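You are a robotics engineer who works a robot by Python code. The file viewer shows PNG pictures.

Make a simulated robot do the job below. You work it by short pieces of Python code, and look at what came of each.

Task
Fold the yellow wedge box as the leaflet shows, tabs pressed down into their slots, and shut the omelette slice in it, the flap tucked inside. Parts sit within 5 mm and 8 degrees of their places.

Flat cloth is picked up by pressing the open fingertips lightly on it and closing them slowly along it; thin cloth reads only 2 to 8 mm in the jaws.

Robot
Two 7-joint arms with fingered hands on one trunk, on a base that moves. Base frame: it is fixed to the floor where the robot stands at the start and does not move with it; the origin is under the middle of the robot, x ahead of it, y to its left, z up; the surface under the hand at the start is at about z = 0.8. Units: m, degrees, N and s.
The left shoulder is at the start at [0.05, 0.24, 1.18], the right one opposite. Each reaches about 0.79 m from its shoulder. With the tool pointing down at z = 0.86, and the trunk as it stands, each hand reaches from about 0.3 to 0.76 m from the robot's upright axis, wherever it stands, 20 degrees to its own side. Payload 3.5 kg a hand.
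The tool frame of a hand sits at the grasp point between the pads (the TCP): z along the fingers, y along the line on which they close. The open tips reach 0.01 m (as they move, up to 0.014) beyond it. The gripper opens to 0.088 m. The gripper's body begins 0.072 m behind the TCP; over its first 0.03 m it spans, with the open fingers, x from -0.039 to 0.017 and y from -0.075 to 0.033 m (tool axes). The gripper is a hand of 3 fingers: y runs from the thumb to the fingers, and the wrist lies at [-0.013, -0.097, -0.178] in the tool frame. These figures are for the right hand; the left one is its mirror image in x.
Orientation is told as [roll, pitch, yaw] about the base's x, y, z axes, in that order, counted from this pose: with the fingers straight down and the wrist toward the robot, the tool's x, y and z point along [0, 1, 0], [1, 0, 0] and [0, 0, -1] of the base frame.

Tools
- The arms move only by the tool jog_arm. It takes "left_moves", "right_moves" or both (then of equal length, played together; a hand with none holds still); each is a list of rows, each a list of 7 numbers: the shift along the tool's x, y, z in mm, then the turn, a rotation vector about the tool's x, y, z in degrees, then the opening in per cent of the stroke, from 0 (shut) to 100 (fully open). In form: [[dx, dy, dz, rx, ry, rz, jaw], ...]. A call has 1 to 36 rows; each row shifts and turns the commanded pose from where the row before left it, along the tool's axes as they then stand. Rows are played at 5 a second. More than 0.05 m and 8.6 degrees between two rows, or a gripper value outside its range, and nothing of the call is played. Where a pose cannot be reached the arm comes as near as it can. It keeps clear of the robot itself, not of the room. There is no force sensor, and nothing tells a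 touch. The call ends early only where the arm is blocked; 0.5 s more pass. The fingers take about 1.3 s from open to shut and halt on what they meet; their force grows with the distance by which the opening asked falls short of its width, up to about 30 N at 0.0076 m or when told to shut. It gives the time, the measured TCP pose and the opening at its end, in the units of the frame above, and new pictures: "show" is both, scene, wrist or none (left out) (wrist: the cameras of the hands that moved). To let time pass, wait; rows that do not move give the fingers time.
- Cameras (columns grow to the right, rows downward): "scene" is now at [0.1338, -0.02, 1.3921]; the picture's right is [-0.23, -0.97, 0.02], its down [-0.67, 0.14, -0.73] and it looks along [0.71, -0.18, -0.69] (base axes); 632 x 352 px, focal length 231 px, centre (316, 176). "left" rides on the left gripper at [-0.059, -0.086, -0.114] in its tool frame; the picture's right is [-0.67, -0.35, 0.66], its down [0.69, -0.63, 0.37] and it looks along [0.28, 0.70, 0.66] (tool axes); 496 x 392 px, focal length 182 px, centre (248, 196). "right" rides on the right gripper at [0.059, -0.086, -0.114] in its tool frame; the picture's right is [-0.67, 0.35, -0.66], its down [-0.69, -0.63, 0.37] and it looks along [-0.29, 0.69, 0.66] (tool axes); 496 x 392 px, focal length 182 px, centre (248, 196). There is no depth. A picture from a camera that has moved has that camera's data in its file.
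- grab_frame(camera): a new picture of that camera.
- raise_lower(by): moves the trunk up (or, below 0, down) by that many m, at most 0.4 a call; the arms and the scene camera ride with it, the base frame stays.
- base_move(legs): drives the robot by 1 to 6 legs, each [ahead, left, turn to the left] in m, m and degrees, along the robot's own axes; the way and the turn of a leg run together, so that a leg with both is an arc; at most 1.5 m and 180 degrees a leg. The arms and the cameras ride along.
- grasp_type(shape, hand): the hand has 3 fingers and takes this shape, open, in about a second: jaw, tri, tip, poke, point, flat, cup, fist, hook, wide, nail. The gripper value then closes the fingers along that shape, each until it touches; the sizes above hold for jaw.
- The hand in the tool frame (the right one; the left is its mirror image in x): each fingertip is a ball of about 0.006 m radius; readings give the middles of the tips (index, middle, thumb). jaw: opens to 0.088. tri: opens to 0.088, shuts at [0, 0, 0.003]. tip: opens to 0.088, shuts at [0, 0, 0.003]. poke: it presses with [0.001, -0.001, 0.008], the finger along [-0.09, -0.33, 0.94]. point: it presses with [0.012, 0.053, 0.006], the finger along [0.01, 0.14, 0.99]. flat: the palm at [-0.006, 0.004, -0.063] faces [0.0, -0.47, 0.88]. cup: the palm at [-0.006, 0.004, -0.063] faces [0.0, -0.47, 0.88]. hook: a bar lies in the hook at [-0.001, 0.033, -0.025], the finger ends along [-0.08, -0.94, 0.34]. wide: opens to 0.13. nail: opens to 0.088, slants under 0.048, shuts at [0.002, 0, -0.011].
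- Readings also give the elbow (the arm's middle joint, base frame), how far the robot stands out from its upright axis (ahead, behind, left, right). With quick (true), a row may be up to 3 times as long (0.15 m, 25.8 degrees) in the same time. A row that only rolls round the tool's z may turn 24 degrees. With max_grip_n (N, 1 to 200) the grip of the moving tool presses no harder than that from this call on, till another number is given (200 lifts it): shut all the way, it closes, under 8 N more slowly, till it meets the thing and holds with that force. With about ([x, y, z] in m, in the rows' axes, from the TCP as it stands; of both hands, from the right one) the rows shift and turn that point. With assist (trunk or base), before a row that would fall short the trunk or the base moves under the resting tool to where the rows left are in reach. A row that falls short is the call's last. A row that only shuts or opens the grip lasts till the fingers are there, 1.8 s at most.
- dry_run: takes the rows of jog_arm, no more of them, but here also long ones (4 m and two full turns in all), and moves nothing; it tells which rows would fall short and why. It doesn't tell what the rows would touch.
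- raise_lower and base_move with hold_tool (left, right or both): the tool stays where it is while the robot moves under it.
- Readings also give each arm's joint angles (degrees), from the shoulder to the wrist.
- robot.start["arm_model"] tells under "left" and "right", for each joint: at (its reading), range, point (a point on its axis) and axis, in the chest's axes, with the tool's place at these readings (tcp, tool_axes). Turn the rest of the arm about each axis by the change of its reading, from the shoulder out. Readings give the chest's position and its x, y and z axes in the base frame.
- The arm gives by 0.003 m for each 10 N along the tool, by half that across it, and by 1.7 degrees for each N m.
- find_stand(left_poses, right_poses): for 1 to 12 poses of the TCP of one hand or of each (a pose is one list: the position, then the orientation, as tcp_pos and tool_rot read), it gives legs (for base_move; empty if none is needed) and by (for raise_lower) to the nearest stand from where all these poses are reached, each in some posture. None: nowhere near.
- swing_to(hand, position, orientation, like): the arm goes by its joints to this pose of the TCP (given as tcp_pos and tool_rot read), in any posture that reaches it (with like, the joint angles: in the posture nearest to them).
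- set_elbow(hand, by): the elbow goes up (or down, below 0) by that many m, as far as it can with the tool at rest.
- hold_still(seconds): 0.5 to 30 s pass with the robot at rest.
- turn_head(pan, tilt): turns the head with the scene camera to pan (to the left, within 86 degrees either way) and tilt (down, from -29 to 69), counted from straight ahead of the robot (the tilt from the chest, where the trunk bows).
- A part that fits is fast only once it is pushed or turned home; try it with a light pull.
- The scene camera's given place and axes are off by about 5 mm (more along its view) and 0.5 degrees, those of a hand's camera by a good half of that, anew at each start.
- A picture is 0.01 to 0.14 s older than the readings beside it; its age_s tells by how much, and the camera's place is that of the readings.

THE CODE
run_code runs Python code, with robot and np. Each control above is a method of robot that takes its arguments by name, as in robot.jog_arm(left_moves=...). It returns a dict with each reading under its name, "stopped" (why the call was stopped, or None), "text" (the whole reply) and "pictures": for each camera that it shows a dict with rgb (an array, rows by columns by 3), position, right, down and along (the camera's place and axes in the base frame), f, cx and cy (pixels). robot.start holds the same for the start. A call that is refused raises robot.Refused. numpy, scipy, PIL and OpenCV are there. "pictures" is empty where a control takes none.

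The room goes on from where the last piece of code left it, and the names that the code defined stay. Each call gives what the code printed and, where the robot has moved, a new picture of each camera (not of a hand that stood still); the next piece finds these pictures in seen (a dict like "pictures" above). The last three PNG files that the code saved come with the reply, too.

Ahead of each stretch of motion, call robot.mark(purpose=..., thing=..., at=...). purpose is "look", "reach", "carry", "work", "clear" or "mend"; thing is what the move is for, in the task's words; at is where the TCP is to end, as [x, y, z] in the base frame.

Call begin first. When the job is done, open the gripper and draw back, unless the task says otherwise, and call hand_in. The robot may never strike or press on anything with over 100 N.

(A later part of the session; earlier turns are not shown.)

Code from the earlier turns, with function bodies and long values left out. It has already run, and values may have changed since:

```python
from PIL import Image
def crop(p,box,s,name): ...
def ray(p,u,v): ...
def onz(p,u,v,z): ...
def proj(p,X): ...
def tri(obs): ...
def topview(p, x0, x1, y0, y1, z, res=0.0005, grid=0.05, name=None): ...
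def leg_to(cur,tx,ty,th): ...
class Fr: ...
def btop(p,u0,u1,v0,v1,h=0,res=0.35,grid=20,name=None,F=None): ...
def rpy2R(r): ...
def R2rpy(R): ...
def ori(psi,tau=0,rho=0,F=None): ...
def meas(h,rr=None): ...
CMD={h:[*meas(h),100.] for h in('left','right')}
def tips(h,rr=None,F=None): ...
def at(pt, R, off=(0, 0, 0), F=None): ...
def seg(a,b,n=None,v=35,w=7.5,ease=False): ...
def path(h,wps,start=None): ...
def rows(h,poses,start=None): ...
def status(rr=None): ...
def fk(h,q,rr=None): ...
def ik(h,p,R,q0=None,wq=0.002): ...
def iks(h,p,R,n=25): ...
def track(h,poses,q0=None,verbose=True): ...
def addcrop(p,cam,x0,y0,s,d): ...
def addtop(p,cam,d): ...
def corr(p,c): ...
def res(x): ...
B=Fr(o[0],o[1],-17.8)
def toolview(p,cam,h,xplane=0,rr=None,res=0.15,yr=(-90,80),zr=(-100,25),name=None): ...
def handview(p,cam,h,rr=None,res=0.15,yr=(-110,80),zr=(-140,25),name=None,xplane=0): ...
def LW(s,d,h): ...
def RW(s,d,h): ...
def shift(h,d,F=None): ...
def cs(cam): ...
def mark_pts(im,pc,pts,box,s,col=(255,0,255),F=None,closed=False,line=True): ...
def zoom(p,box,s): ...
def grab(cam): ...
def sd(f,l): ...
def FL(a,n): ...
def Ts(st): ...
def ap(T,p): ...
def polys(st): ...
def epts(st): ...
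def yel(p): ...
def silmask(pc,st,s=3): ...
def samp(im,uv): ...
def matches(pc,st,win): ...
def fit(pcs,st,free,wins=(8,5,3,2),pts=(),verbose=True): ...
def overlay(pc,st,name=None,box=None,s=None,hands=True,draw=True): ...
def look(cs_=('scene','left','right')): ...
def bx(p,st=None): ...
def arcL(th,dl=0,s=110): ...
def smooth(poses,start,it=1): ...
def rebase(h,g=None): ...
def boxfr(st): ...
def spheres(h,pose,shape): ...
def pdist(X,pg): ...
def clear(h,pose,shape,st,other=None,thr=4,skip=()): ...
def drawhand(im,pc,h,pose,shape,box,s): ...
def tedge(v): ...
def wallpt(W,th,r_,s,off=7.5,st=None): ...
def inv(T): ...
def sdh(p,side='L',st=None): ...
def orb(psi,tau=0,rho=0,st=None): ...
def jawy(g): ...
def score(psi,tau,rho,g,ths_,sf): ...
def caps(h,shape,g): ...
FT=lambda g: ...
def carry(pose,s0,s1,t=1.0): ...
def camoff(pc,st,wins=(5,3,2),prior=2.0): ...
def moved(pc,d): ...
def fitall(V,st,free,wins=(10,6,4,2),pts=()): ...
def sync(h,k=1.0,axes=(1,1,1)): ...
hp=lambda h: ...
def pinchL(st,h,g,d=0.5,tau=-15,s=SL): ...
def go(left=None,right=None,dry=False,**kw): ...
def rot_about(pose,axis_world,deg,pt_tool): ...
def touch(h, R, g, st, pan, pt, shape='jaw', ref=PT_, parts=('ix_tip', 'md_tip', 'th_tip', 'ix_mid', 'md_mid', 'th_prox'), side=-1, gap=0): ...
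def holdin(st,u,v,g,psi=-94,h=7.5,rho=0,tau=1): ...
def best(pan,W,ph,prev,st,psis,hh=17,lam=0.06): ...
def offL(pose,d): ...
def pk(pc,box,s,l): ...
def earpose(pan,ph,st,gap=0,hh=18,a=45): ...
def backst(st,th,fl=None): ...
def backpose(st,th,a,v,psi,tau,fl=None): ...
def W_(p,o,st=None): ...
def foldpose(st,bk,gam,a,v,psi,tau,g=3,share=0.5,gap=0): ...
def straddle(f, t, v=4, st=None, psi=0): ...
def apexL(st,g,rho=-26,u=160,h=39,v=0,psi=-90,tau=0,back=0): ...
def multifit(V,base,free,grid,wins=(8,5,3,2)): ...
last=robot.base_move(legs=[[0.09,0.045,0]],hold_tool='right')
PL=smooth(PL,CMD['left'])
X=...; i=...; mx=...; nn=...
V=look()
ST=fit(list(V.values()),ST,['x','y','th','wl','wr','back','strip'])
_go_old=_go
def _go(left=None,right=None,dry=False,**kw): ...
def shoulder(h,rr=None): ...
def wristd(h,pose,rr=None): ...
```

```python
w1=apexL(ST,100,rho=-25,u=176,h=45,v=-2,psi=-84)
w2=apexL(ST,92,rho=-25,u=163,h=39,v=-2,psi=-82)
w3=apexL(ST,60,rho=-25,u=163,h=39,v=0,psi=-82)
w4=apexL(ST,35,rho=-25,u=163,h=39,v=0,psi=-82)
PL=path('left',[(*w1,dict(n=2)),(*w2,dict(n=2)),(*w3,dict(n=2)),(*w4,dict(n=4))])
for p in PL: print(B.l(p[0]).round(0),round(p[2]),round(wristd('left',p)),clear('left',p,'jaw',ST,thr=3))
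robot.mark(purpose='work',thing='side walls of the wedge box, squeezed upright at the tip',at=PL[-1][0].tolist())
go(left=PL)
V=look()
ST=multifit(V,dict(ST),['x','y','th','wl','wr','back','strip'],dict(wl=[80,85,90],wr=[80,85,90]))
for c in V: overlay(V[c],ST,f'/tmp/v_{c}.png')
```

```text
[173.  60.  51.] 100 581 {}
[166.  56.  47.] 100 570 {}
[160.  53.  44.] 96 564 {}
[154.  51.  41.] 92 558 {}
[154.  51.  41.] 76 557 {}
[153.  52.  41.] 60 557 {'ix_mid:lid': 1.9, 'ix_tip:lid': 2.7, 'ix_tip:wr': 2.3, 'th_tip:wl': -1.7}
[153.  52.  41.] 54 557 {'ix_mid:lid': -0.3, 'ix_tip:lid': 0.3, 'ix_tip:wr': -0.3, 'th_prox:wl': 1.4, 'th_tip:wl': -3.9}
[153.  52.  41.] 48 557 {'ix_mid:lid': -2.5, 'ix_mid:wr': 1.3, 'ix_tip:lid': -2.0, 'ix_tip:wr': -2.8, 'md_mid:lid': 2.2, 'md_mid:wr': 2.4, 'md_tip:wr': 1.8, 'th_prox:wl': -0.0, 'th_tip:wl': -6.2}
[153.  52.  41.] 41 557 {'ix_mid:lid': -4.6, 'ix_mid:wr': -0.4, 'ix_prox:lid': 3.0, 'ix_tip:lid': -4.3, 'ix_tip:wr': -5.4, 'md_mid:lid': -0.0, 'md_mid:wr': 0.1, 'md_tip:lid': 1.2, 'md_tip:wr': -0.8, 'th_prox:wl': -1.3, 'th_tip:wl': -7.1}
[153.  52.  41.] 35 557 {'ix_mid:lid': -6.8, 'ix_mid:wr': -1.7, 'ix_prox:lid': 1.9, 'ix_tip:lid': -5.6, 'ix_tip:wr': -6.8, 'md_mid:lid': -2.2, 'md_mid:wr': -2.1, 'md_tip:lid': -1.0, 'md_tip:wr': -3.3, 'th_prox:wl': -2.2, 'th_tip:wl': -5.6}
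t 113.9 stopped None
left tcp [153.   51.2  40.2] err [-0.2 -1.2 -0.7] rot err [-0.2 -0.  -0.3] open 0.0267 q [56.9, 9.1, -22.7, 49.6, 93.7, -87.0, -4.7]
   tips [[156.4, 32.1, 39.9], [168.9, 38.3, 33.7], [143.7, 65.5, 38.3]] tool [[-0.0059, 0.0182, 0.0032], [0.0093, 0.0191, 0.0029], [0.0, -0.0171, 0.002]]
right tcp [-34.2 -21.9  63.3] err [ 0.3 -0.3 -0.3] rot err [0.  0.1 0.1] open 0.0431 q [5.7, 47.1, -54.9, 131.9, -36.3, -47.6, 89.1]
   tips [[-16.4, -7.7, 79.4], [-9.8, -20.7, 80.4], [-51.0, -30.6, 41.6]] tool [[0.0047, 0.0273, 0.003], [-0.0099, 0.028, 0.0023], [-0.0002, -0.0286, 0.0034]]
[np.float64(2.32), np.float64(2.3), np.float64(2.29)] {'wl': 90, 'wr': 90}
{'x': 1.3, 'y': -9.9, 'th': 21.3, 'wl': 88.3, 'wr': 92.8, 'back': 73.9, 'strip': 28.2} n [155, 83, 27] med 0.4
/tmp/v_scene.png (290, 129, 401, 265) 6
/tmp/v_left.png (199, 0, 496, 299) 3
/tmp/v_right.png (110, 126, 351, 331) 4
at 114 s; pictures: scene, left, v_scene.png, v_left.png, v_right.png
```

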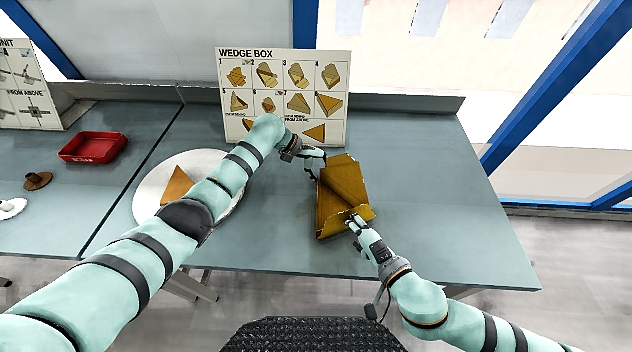

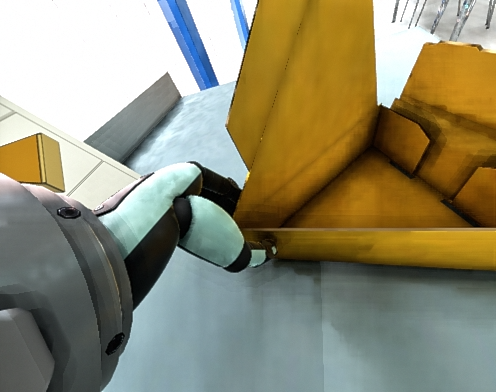

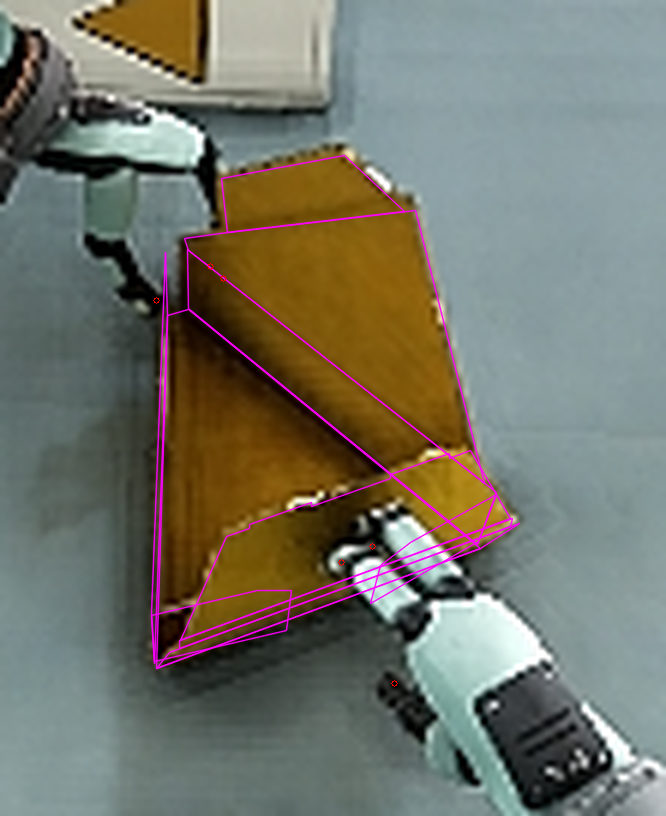

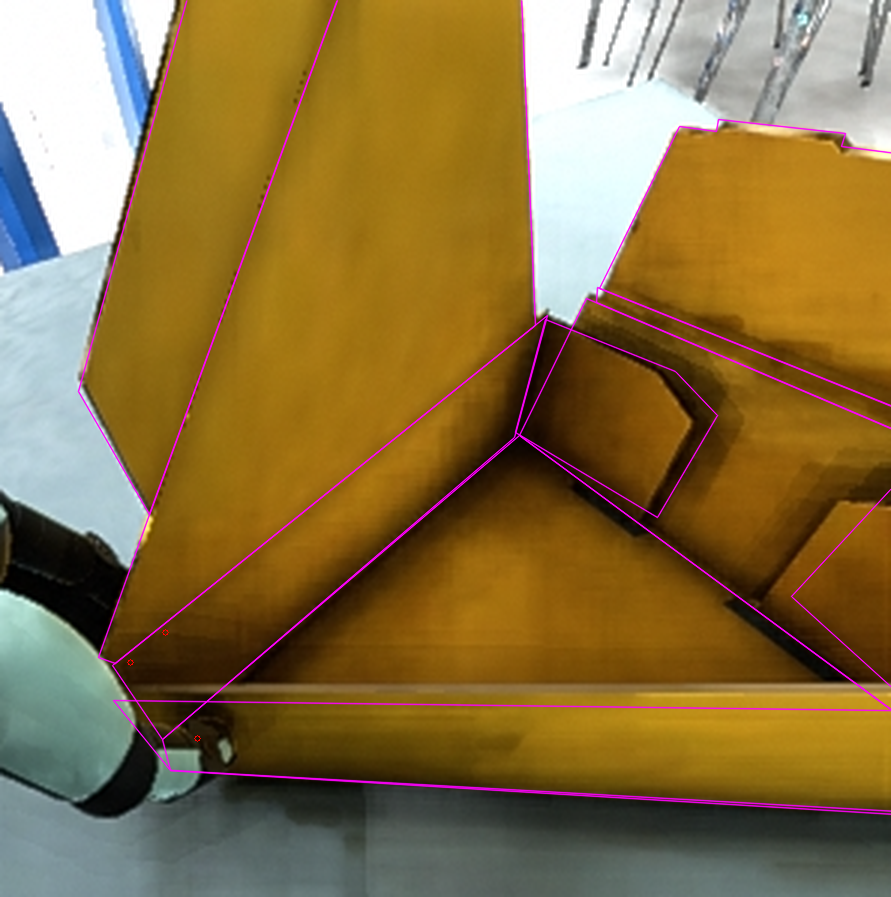

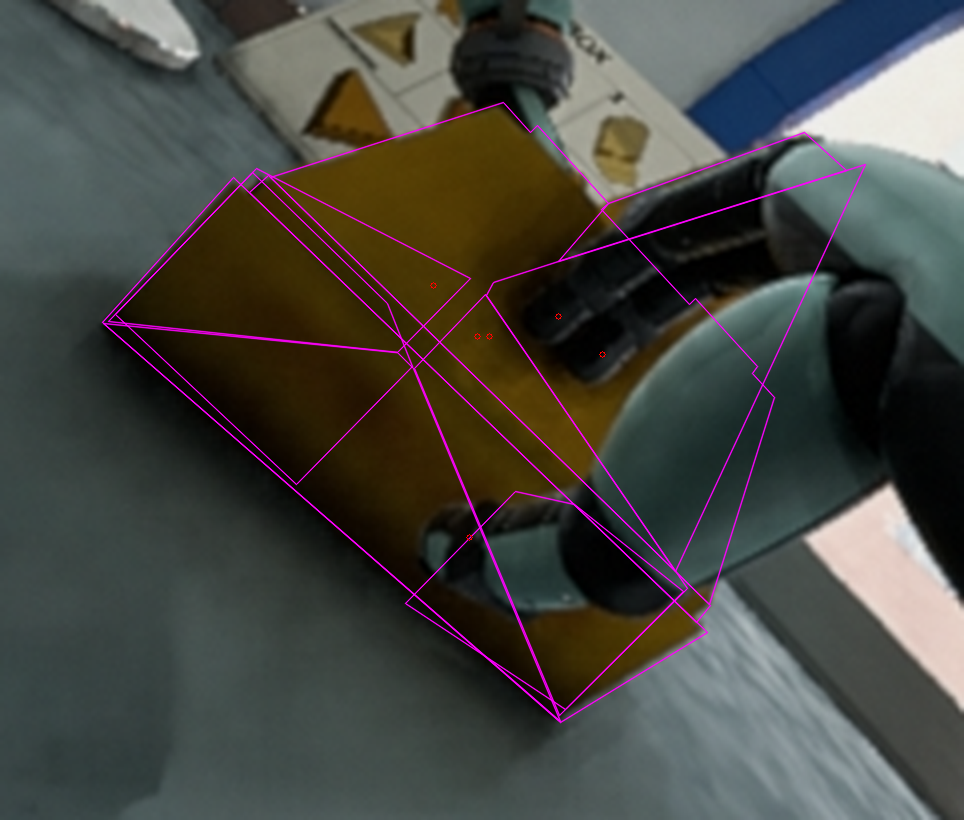

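```python
ST['el']=ST['er']=115
ST=fit(list(V.values()),ST,['x','y','th','wl','wr','back','strip','el','er'],wins=(5,3,2))
print(ap(inv(Ts(ST)['floor']),tips('left')).round(1),ap(inv(Ts(ST)['floor']),tips('right')).round(1))
def ftip(th,r=40,off=8.3,back=90):
    s=np.radians(th/2);t=np.radians(th);b=np.radians(back-90)
    top=np.array([np.sin(b),np.cos(b)])*52.3
    h2=top+5.5*np.array([np.sin(s+b),np.cos(s+b)])
    return h2+r*np.array([np.sin(t+b),np.cos(t+b)])+off*np.array([-np.cos(t+b),np.sin(t+b)])
plan=[(45,30,80,(-32,42)),(55,34,87,(-16,42)),(68,37,90,(-10,40)),(82,39,90,(-9.5,37)),(96,40,90,(-9,33)),(110,41,90,(-9,29)),(124,41,90,(-9,24)),(138,41,90,(-9,20)),(152,41,90,(-9,16)),(166,41,90,(-9,13)),(180,40,90,(-9,12))]
RP=[]
for th,r,bk,t in plan:
    f=ftip(th,r,back=bk);p=straddle(f,t,4);RP.append(p)
    st=dict(ST,back=bk,strip=th/2,inner=th/2,el=113,er=113)
    print(th,f.round(1),t,round(p[2]),clear('right',p,'jaw',st,other=('left',CMD['left'],'jaw'),thr=2))
track('right',RP);
```

```text
{'x': 1.3, 'y': -9.9, 'th': 21.2, 'wl': 88.4, 'wr': 92.8, 'back': 73.9, 'strip': 28.2, 'el': 115.0, 'er': 111.9} n [153, 81, 27] med 0.32
[[159.8 -17.   40.4]
 [173.6 -15.7  34.2]
 [160.   18.8  38.8]] [[-15.8   8.5  79.9]
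 [-14.3  -6.1  80.9]
 [-56.3  -0.4  42.1]]
45 [ 2.5 86.2] (-32, 42) 50 {'ix_tip:inner': 1.7, 'md_tip:inner': 1.2}
55 [21.2 84.7] (-16, 42) 50 {'ix_tip:inner': 1.7, 'md_tip:inner': 1.2}
68 [34.3 78.4] (-10, 40) 52 {'ix_tip:inner': 1.7, 'md_tip:inner': 1.2}
82 [41.1 70.1] (-9.5, 37) 55 {'ix_tip:inner': 1.7, 'md_tip:inner': 1.2}
96 [44.7 60.1] (-9, 33) 54 {'ix_tip:inner': 1.6, 'md_tip:inner': 1.2}
110 [45.9 49.2] (-9, 29) 52 {'ix_tip:inner': 1.5, 'md_tip:inner': 1.1, 'th_tip:back': 2.0}
124 [43.5 38.8] (-9, 24) 48 {'ix_tip:inner': 1.4, 'md_tip:inner': 1.0, 'th_tip:back': 1.9}
138 [38.7 29.4] (-9, 20) 41 {'ix_tip:inner': 1.2, 'md_tip:inner': 1.0, 'th_tip:back': 1.8}
152 [31.9 21.3] (-9, 16) 32 {'ix_tip:inner': 1.0, 'md_tip:inner': 0.9, 'th_tip:back': 1.7}
166 [23.4 15.2] (-9, 13) 22 {'ix_tip:inner': 0.9, 'md_tip:inner': 0.8, 'th_tip:back': 1.7}
180 [13.8 12.3] (-9, 12) 11 {'ix_tip:inner': 0.7, 'md_tip:inner': 0.7, 'th_tip:back': 1.7}
[  4.  40. -55. 124. -57. -49. 103.] 0.0 [-336. -346.  130.]
[  8.  39. -55. 124. -47. -50.  97.] 0.0 [-315. -342.  129.]
[ 14.  39. -56. 126. -27. -57.  88.] 0.0 [-286. -342.  135.]
[ 18.  39. -56. 127. -11. -64.  82.] 0.0 [-263. -341.  140.]
[ 21.  39. -55. 127.   1. -70.  80.] 0.0 [-246. -336.  143.]
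[ 24.  38. -55. 126.  12. -76.  78.] 0.0 [-231. -331.  146.]
[ 26.  37. -54. 125.  19. -79.  77.] 0.0 [-223. -327.  147.]
[ 27.  37. -54. 124.  26. -83.  76.] 0.0 [-214. -322.  149.]
[ 28.  36. -53. 123.  31. -86.  76.] 0.0 [-209. -319.  150.]
[ 29.  36. -53. 122.  36. -89.  76.] 0.0 [-204. -316.  150.]
[ 30.  35. -52. 121.  40. -92.  76.] 0.0 [-200. -314.  151.]
at 114 s; pictures: none, as the robot has not moved
```

```python
PR=path('right',[(*p,dict(n=2)) for p in RP[:6]])
PR=smooth(PR,CMD['right'])
robot.mark(purpose='work',thing='end panel rolled over the ears',at=PR[-1][0].tolist())
go(right=PR)
V=look()
ST.update(back=90,strip=55,inner=55,el=113,er=113)
ST=fit(list(V.values()),ST,['x','y','th','wl','wr','back','strip','inner'],wins=(8,5,3,2))
for c in V: overlay(V[c],ST,f'/tmp/v_{c}.png')
Bi=lambda P_,st=None: ap(inv(Ts(st or ST)['floor']),P_)
print(Bi(tips('left')).round(1),Bi(tips('right')).round(1))
```

```text
t 116.8 stopped None
left tcp [153.1  51.1  40.7] err [-0.1 -1.3 -0.2] rot err [-0.2 -0.  -0.3] open 0.0309 q [56.9, 9.1, -22.8, 49.9, 93.7, -87.0, -4.5]
   tips [[157.9, 30.0, 39.0], [169.9, 36.4, 34.1], [140.5, 70.1, 37.9]] tool [[-0.0052, 0.0206, 0.0044], [0.0092, 0.0211, 0.0031], [-0.0001, -0.0228, 0.003]]
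right tcp [15.8 -1.6 41.3] err [-0.4 -1.8 -0.3] rot err [ 0.1 -0.2  0.1] open 0.046 q [19.9, 35.5, -50.3, 126.5, 12.0, -74.5, 71.7]
   tips [[40.3, 13.2, 49.3], [46.0, 0.4, 49.0], [-8.4, -10.5, 29.2]] tool [[0.0049, 0.0292, 0.0024], [-0.0091, 0.0297, 0.0029], [0.0005, -0.0284, 0.0023]]
{'x': 11.0, 'y': -5.2, 'th': 22.3, 'wl': 90.2, 'wr': 92.9, 'back': 87.2, 'strip': 51.7, 'inner': 38.9} n [189, 94, 89] med 0.36
/tmp/v_scene.png (289, 126, 396, 262) 6
/tmp/v_left.png (183, 0, 496, 304) 3
/tmp/v_right.png (109, 97, 439, 330) 3
[[149.2 -23.1  39.5]
 [162.8 -21.8  34.6]
 [148.4  20.6  38.4]] [[ 34.1   6.   49.8]
 [ 34.5  -8.   49.5]
 [-20.    2.5  29.7]]
at 117 s; pictures: scene, right, left, v_scene.png, v_left.png, v_right.png
```

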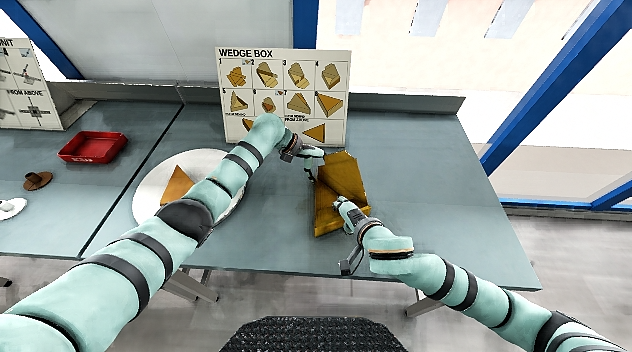

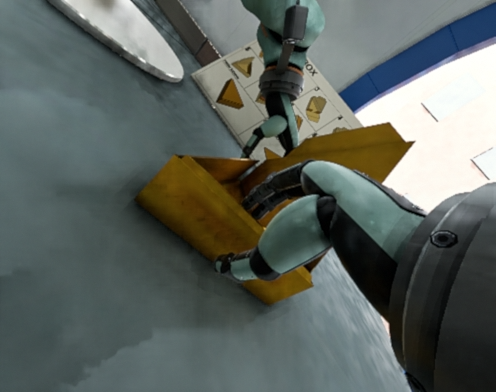

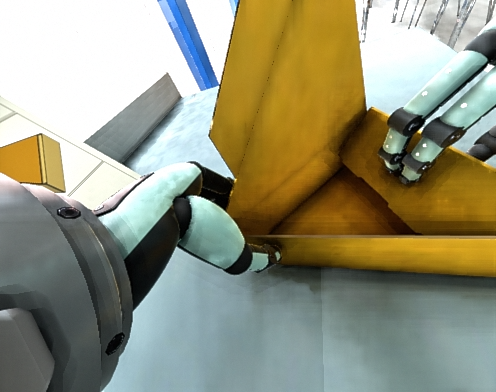

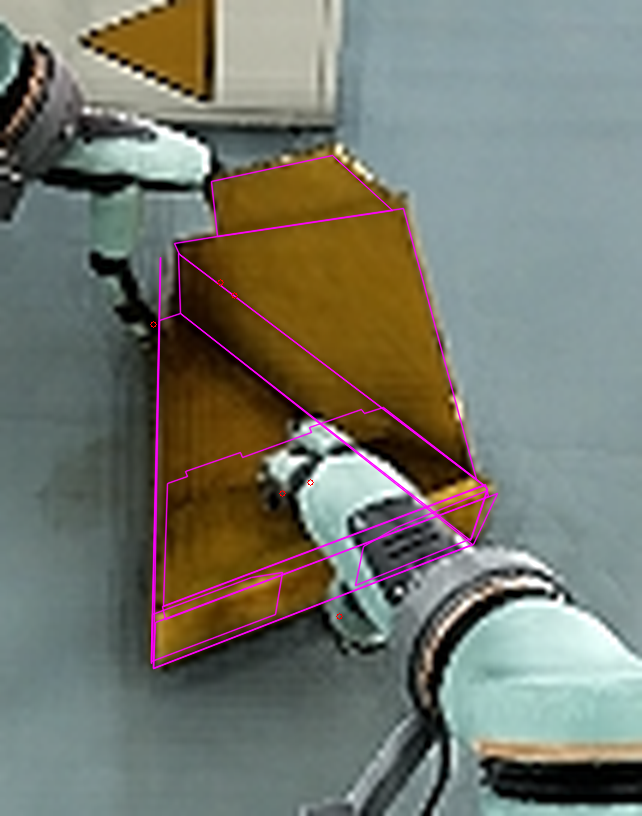

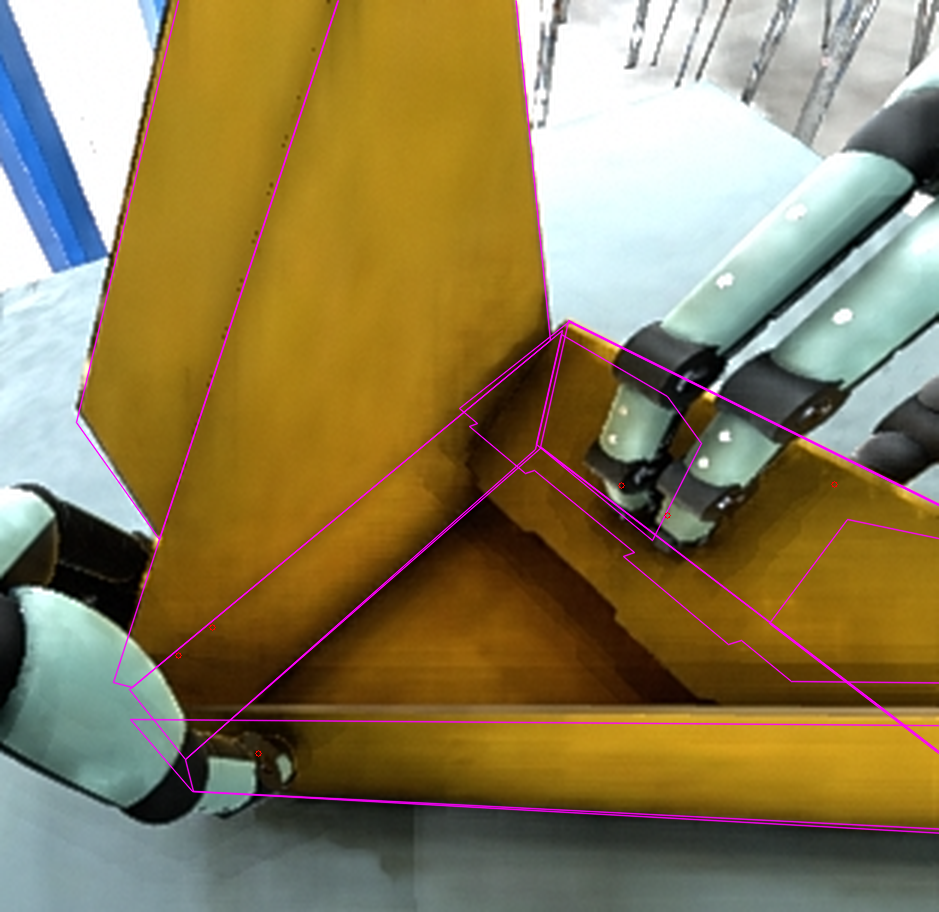

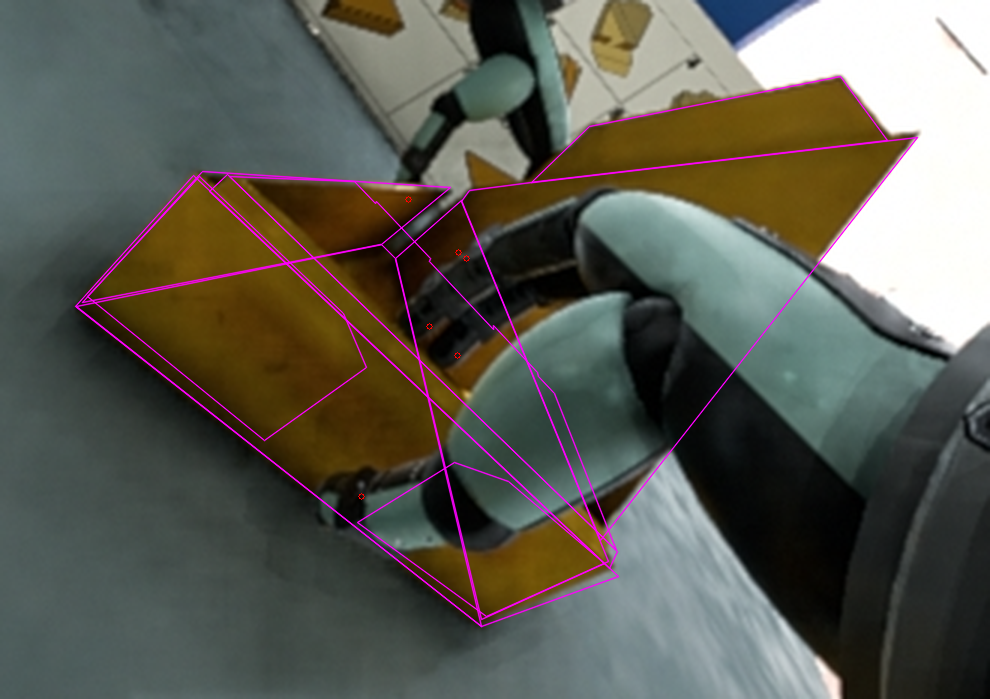

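```python
best=None
for s_,i_ in((60,60),(66,58),(58,70),(70,70)):
    t=fit(list(V.values()),dict(ST,strip=s_,inner=i_),['x','y','th','wl','wr','back','strip','inner'],wins=(6,4,3,2))
ST=fit(list(V.values()),dict(ST,strip=62,inner=62),['x','y','th','wl','wr','back','strip','inner'],wins=(6,4,3,2))
overlay(V['left'],ST,'/tmp/v_left.png',box=(300,80,496,280),s=5)
overlay(V['right'],ST,'/tmp/v_right.png',box=(120,130,330,320),s=5)
print(Bi(tips('right')).round(1))
```

```text
{'x': 11.0, 'y': -5.3, 'th': 22.3, 'wl': 90.2, 'wr': 92.9, 'back': 87.2, 'strip': 60.0, 'inner': 60.0} n [188, 78, 78] med 0.38
{'x': 11.0, 'y': -5.3, 'th': 22.3, 'wl': 90.1, 'wr': 92.9, 'back': 87.3, 'strip': 66.0, 'inner': 58.0} n [188, 77, 81] med 0.38
{'x': 11.0, 'y': -5.3, 'th': 22.3, 'wl': 90.1, 'wr': 92.9, 'back': 87.2, 'strip': 52.0, 'inner': 46.0} n [189, 96, 81] med 0.37
{'x': 11.0, 'y': -5.3, 'th': 22.3, 'wl': 90.1, 'wr': 92.9, 'back': 87.3, 'strip': 70.0, 'inner': 70.0} n [187, 77, 81] med 0.38
{'x': 11.0, 'y': -5.3, 'th': 22.3, 'wl': 90.2, 'wr': 92.9, 'back': 87.2, 'strip': 62.0, 'inner': 62.0} n [188, 78, 78] med 0.38
/tmp/v_left.png (300, 80, 496, 280) 5
/tmp/v_right.png (120, 130, 330, 320) 5
[[ 34.1   6.   49.8]
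 [ 34.5  -8.   49.5]
 [-20.    2.6  29.7]]
at 117 s; pictures: v_left.png, v_right.png
```

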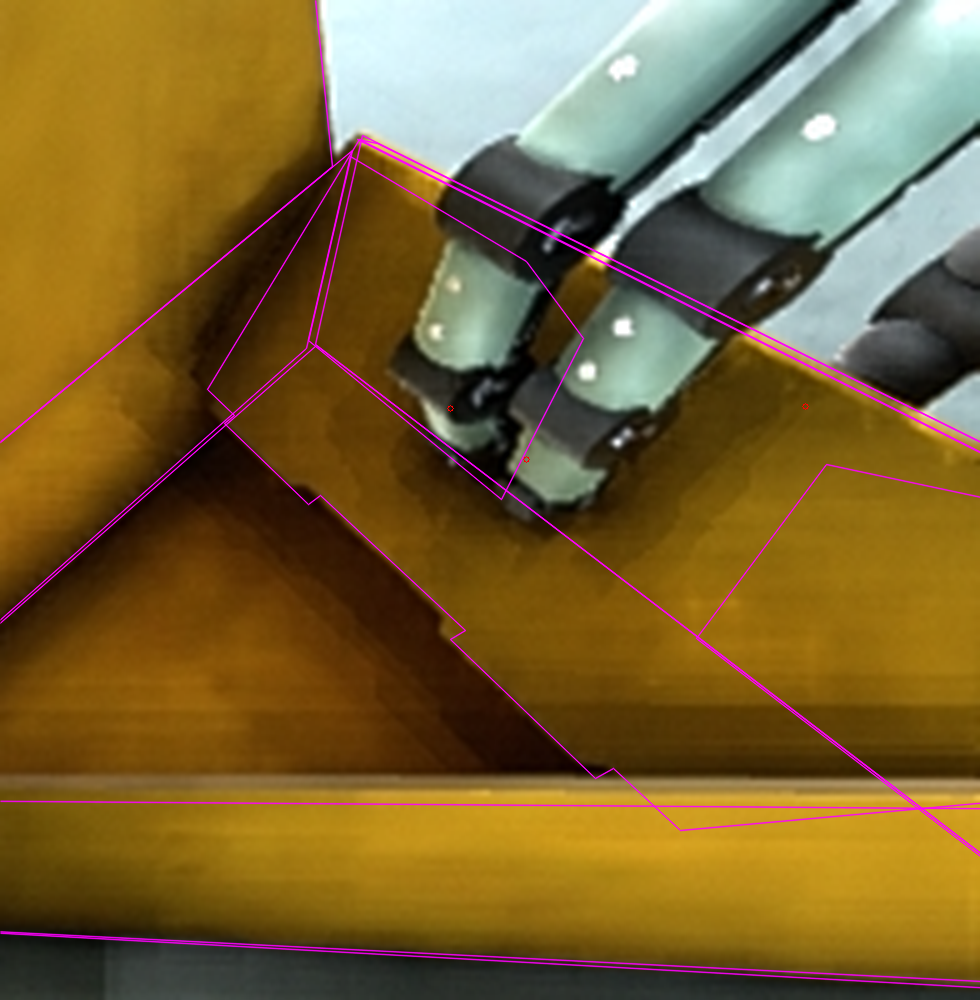

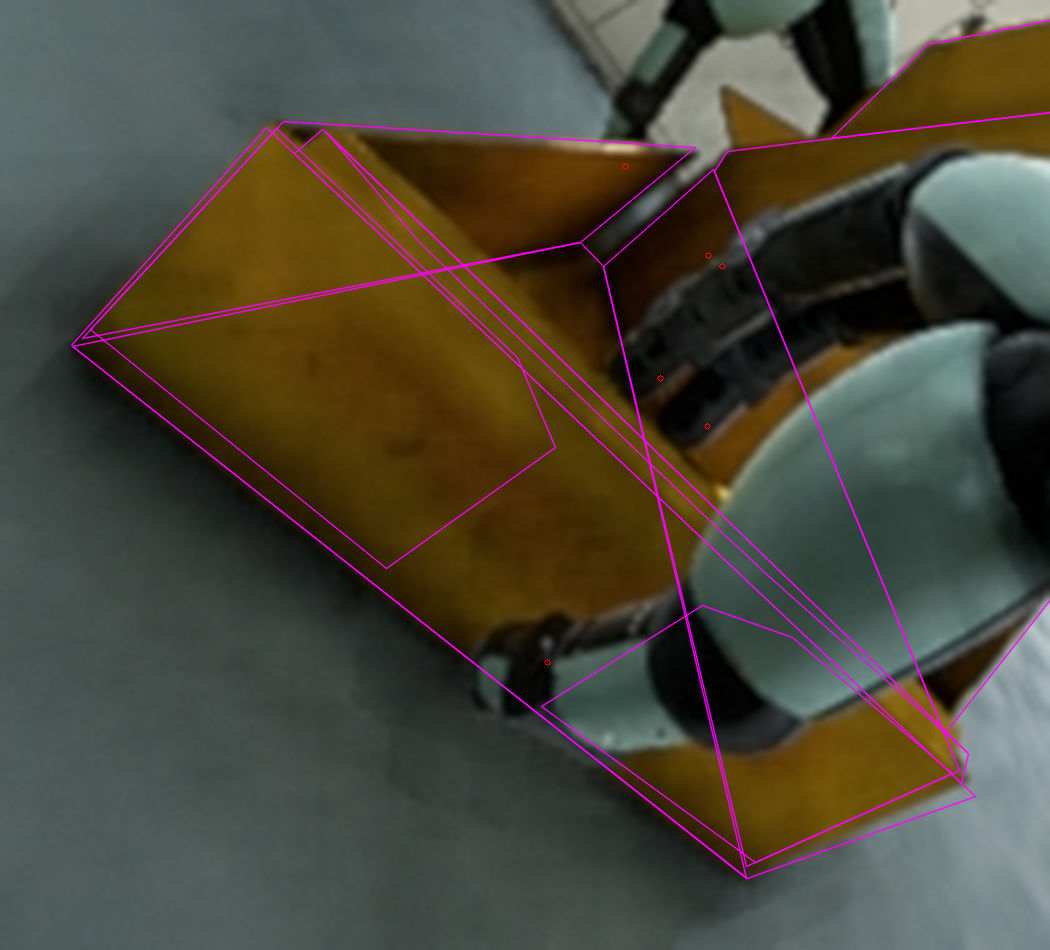

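```python
plan=[(134,29,88,(-11.5,27)),(146,31,89,(-9,24)),(158,33,90,(-8.7,21)),(169,35,90,(-8.5,18)),(180,37,90,(-8.3,15.5))]
RP=[]
for th,r,bk,t in plan:
    f=ftip(th,r,off=8.0,back=bk);p=straddle(f,t,2);RP.append(p)
    st=dict(ST,back=bk,strip=th/2,inner=th/2,el=113,er=113)
    print(th,f.round(1),t,round(p[2]),clear('right',p,'jaw',st,other=('left',CMD['left'],'jaw'),thr=2))
PR=path('right',[(*p,dict(n=2)) for p in RP])
PR=smooth(PR,CMD['right'])
robot.mark(purpose='work',thing='end panel rolled down to its slots',at=PR[-1][0].tolist())
go(right=PR)
V=look()
ST.update(back=90,strip=88,inner=88)
ST=fit(list(V.values()),ST,['x','y','th','wl','wr','back'],wins=(8,5,3,2))
overlay(V['left'],ST,'/tmp/v_left.png',box=(280,80,496,280),s=5,draw=False)
overlay(V['right'],ST,'/tmp/v_right.png')
overlay(V['scene'],ST,'/tmp/v_scene.png')
print(Bi(tips('left')).round(1),Bi(tips('right')).round(1))
```

```text
134 [30.1 41.1] (-11.5, 27) 36 {'ix_tip:inner': 0.9, 'md_tip:inner': 0.7}
146 [28.7 33.2] (-9, 24) 30 {'ix_tip:inner': 0.8, 'md_tip:inner': 0.6, 'th_tip:back': 1.3}
158 [25.2 25.7] (-8.7, 21) 24 {'ix_tip:inner': 0.7, 'md_tip:inner': 0.5, 'th_tip:back': 1.4}
169 [20. 20.] (-8.5, 18) 18 {'ix_tip:inner': 0.5, 'md_tip:inner': 0.5, 'th_tip:back': 1.2}
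180 [13.5 15.3] (-8.3, 15.5) 10 {'ix_tip:inner': 0.4, 'md_tip:inner': 0.4, 'th_tip:back': 1.0}
t 119.4 stopped None
left tcp [153.9  54.3  39.9] err [ 0.7  1.9 -1. ] rot err [-0.3 -0.1 -0.3] open 0.0317 q [56.8, 9.1, -22.8, 49.9, 93.7, -87.0, -4.4]
   tips [[159.2, 33.8, 38.6], [170.6, 39.6, 33.3], [142.4, 73.1, 38.0]] tool [[-0.0047, 0.0204, 0.0037], [0.0092, 0.0211, 0.0031], [0.0003, -0.022, 0.0018]]
right tcp [13.5 -1.9 21.6] err [0.8 0.5 3.5] rot err [ 0.  -0.6  0.1] open 0.0213 q [29.3, 32.5, -47.8, 120.4, 43.4, -94.4, 71.2]
   tips [[25.3, 7.9, 19.1], [31.8, -3.8, 19.1], [2.1, -6.6, 20.6]] tool [[0.0046, 0.0147, 0.0025], [-0.0087, 0.0162, 0.0025], [0.0, -0.0123, 0.001]]
{'x': 6.5, 'y': -8.3, 'th': 22.2, 'wl': 89.6, 'wr': 93.0, 'back': 86.4} n [181, 75, 96] med 0.52
/tmp/v_left.png (280, 80, 496, 280) 5
/tmp/v_right.png (126, 65, 496, 324) 3
/tmp/v_scene.png (290, 128, 398, 263) 7
[[157.3 -18.7  39.1]
 [170.1 -17.6  33.8]
 [156.6  24.   38.5]] [[23.6  7.9 19.6]
 [25.1 -5.4 19.6]
 [-3.4  3.2 21.1]]
at 119 s; pictures: scene, right, v_left.png, v_right.png, v_scene.png
```

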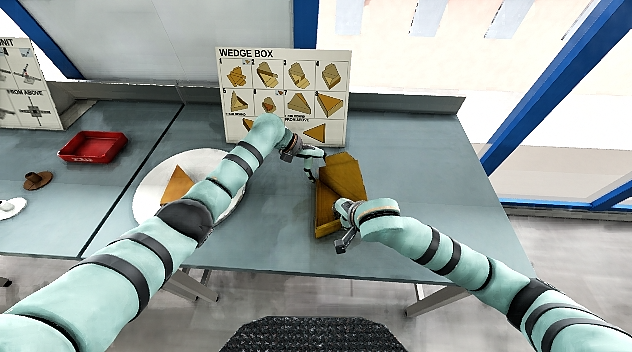

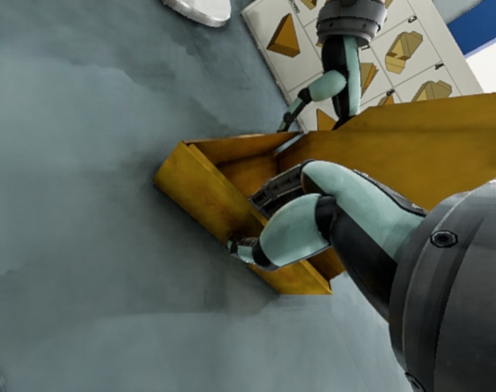

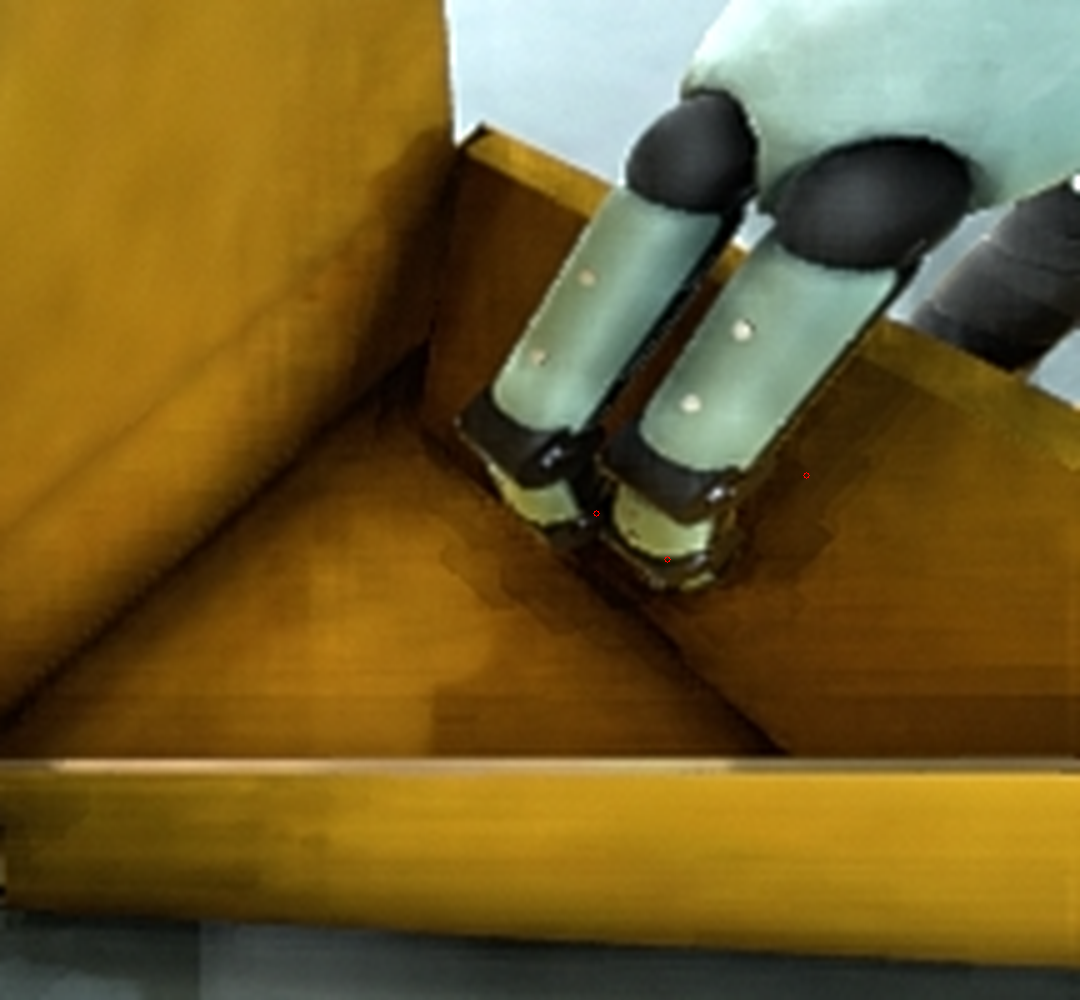

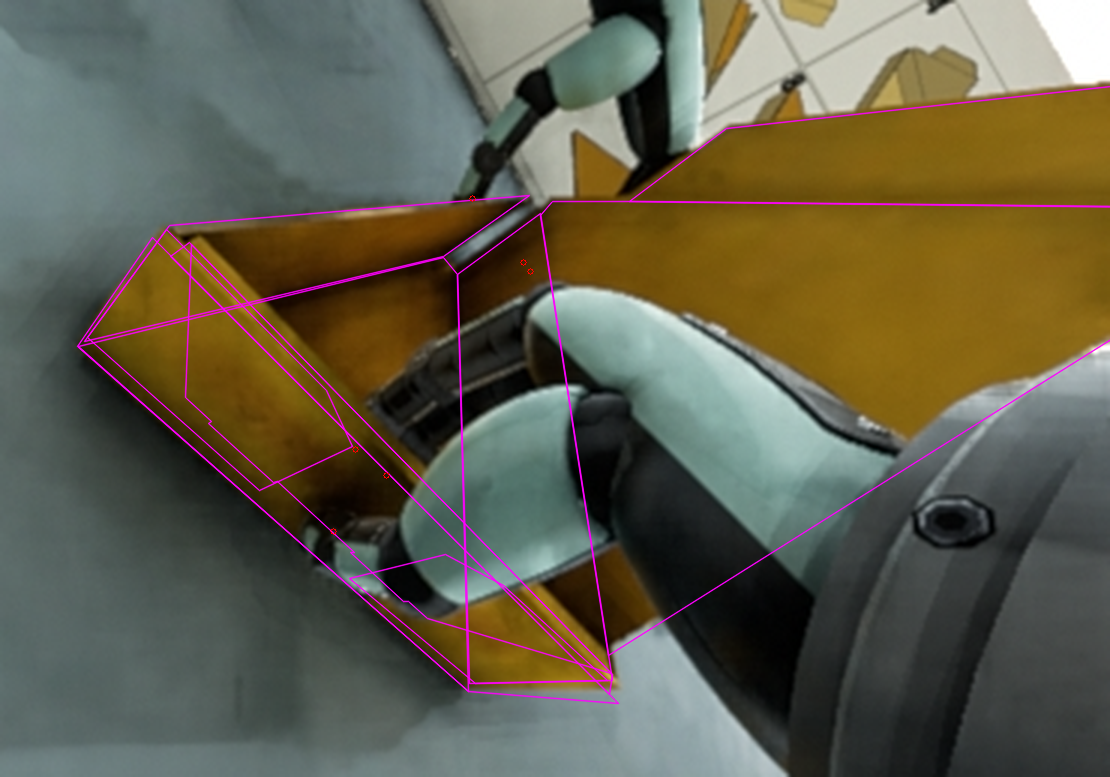

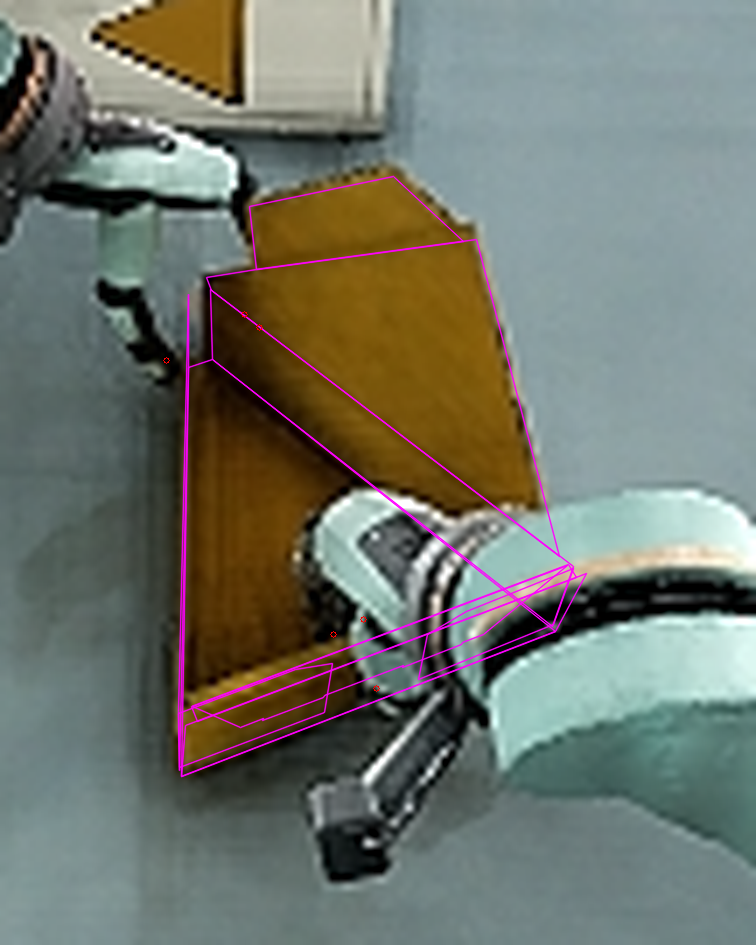

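```python
print(last['text'])
pc=V['left']
import cv2
def enh(pc,box,s,gam=0.6):
    im=zoom(pc,box,s).astype(float)
    g=im[...,0]*0.6+im[...,1]*0.4
    g=np.clip(g/np.percentile(g,97),0,1)**gam
    g=cv2.createCLAHE(3.0,(4,4)).apply((g*255).astype(np.uint8))
    return np.dstack([g]*3)
box=(340,90,470,250)
im=enh(pc,box,7);Image.fromarray(im).save('/tmp/a.png')
st=dict(ST,back=90,strip=85,inner=85)
overlay(pc,st,'/tmp/b.png',box=box,s=7)
```

```text
time: 119.4
left_tcp_pos: [0.6433, -0.3766, 0.8399]
left_tool_rot: [-25.1, -0.3, -77.5]
left_opening: 0.0317
left_shape: jaw
left_fingertips: [[-0.0047, 0.0204, 0.0037], [0.0092, 0.0211, 0.0031], [0.0003, -0.022, 0.0018]]
left_joint angles: [56.8, 9.1, -22.8, 49.9, 93.7, -87.0, -4.4]
left_elbow: [0.4893, -0.0706, 1.0107]
right_tcp_pos: [0.4924, -0.3872, 0.8216]
right_tool_rot: [-0.2, 0.0, 4.6]
right_opening: 0.0213
right_shape: jaw
right_fingertips: [[0.0046, 0.0147, 0.0025], [-0.0087, 0.0162, 0.0025], [0.0, -0.0123, 0.001]]
right_joint angles: [29.3, 32.5, -47.8, 120.4, 43.4, -94.4, 71.2]
right_elbow: [0.1943, -0.6035, 0.9434]
right joints allow a turn about the tool's z of: [60.0, -290.0]
trunk travel left (down, up): [-0.258, 0.197]
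robot x, y, heading: [0.128, -0.1939, -18.0]
stands out: [0.628, 0.247, 0.306, 0.441]
chest position: [0.1322, -0.198, 1.181]
chest axes: [[0.9464, -0.3052, -0.1058], [0.3069, 0.9517, -0.0003], [0.1008, -0.0322, 0.9944]]
head pan, tilt: [0.0, 45.9]
/tmp/b.png (340, 90, 470, 250) 7
at 119 s; pictures: a.png, b.png
```

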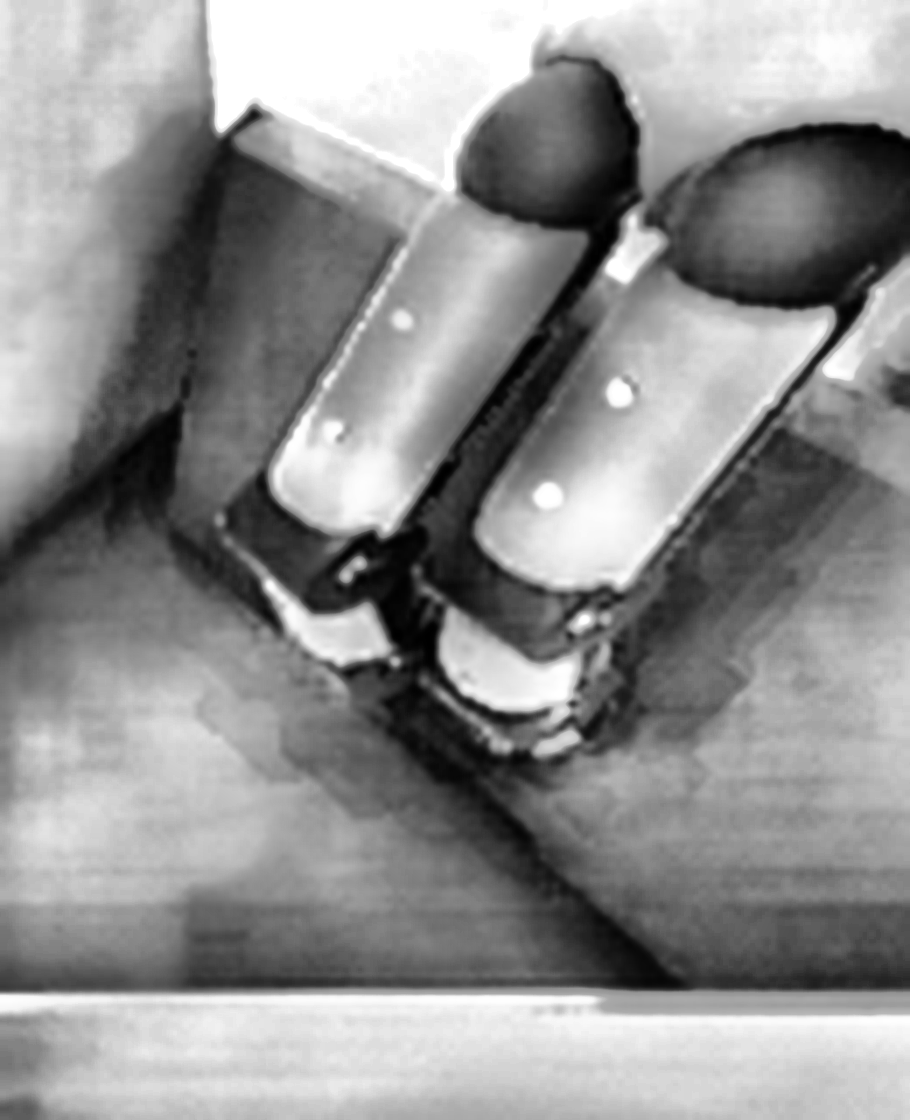

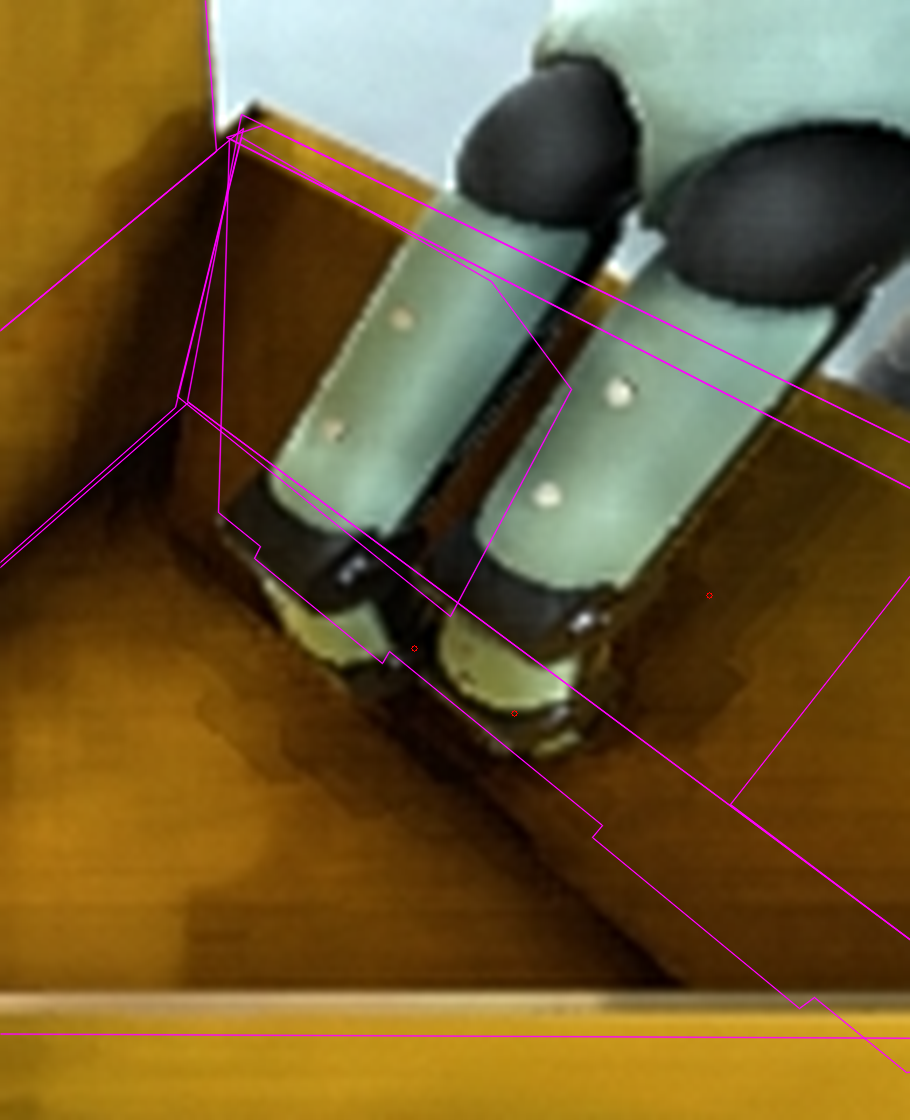

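```python
p0,R0_,g0=CMD['right']
dth=np.radians(22.3)
Rn=orb(0,7,0,dict(ST,th=22.3))
pn=p0+B.R@np.array([-3.5*np.cos(dth),-3.5*np.sin(dth),4.5])/1000
PR=path('right',[(pn,Rn,3,dict(n=4))]);PR+=[PR[-1]]*2
robot.mark(purpose='work',thing='end panel drawn in over its slots',at=PR[-1][0].tolist())
go(right=PR)
V=look()
ST=fit(list(V.values()),ST,['x','y','th','wl','wr','back'],wins=(8,5,3,2))
box=(340,90,470,250)
Image.fromarray(enh(V['left'],box,7)).save('/tmp/a.png')
overlay(V['left'],dict(ST,strip=90,inner=90),'/tmp/b.png',box=box,s=7)
overlay(V['right'],ST,'/tmp/v_right.png')
print(Bi(tips('left')).round(1),Bi(tips('right')).round(1))
```

```text
t 121.1 stopped None
left tcp [153.7  52.   39.8] err [ 0.4 -0.4 -1.1] rot err [-0.2 -0.  -0.3] open 0.0324 q [56.8, 9.2, -22.8, 50.1, 93.7, -87.1, -4.3]
   tips [[159.0, 31.5, 38.5], [170.4, 37.3, 33.2], [141.9, 71.5, 37.8]] tool [[-0.0047, 0.0204, 0.0037], [0.0092, 0.0211, 0.0031], [0.0005, -0.0228, 0.0019]]
right tcp [ 9.  -3.4 21.3] err [-0.4  0.3 -1.3] rot err [-0.1  0.2  0.1] open 0.0126 q [25.1, 34.3, -49.2, 123.4, 32.1, -86.4, 70.5]
   tips [[13.1, 8.8, 20.8], [20.8, -8.1, 21.5], [4.2, -4.2, 21.7]] tool [[0.0098, 0.0083, 0.0015], [-0.0088, 0.0091, 0.0009], [0.0011, -0.0047, -0.001]]
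{'x': 7.5, 'y': -5.2, 'th': 22.2, 'wl': 91.2, 'wr': 92.8, 'back': 84.1} n [197, 73, 99] med 0.55
/tmp/b.png (340, 90, 470, 250) 7
/tmp/v_right.png (131, 65, 496, 314) 3
[[154.1 -23.1  39. ]
 [166.9 -22.   33.7]
 [153.4  20.5  38.3]] [[10.4 10.9 21.3]
 [11.2 -7.7 22. ]
 [-2.7  2.2 22.2]]
at 121 s; pictures: scene, right, a.png, b.png, v_right.png
```

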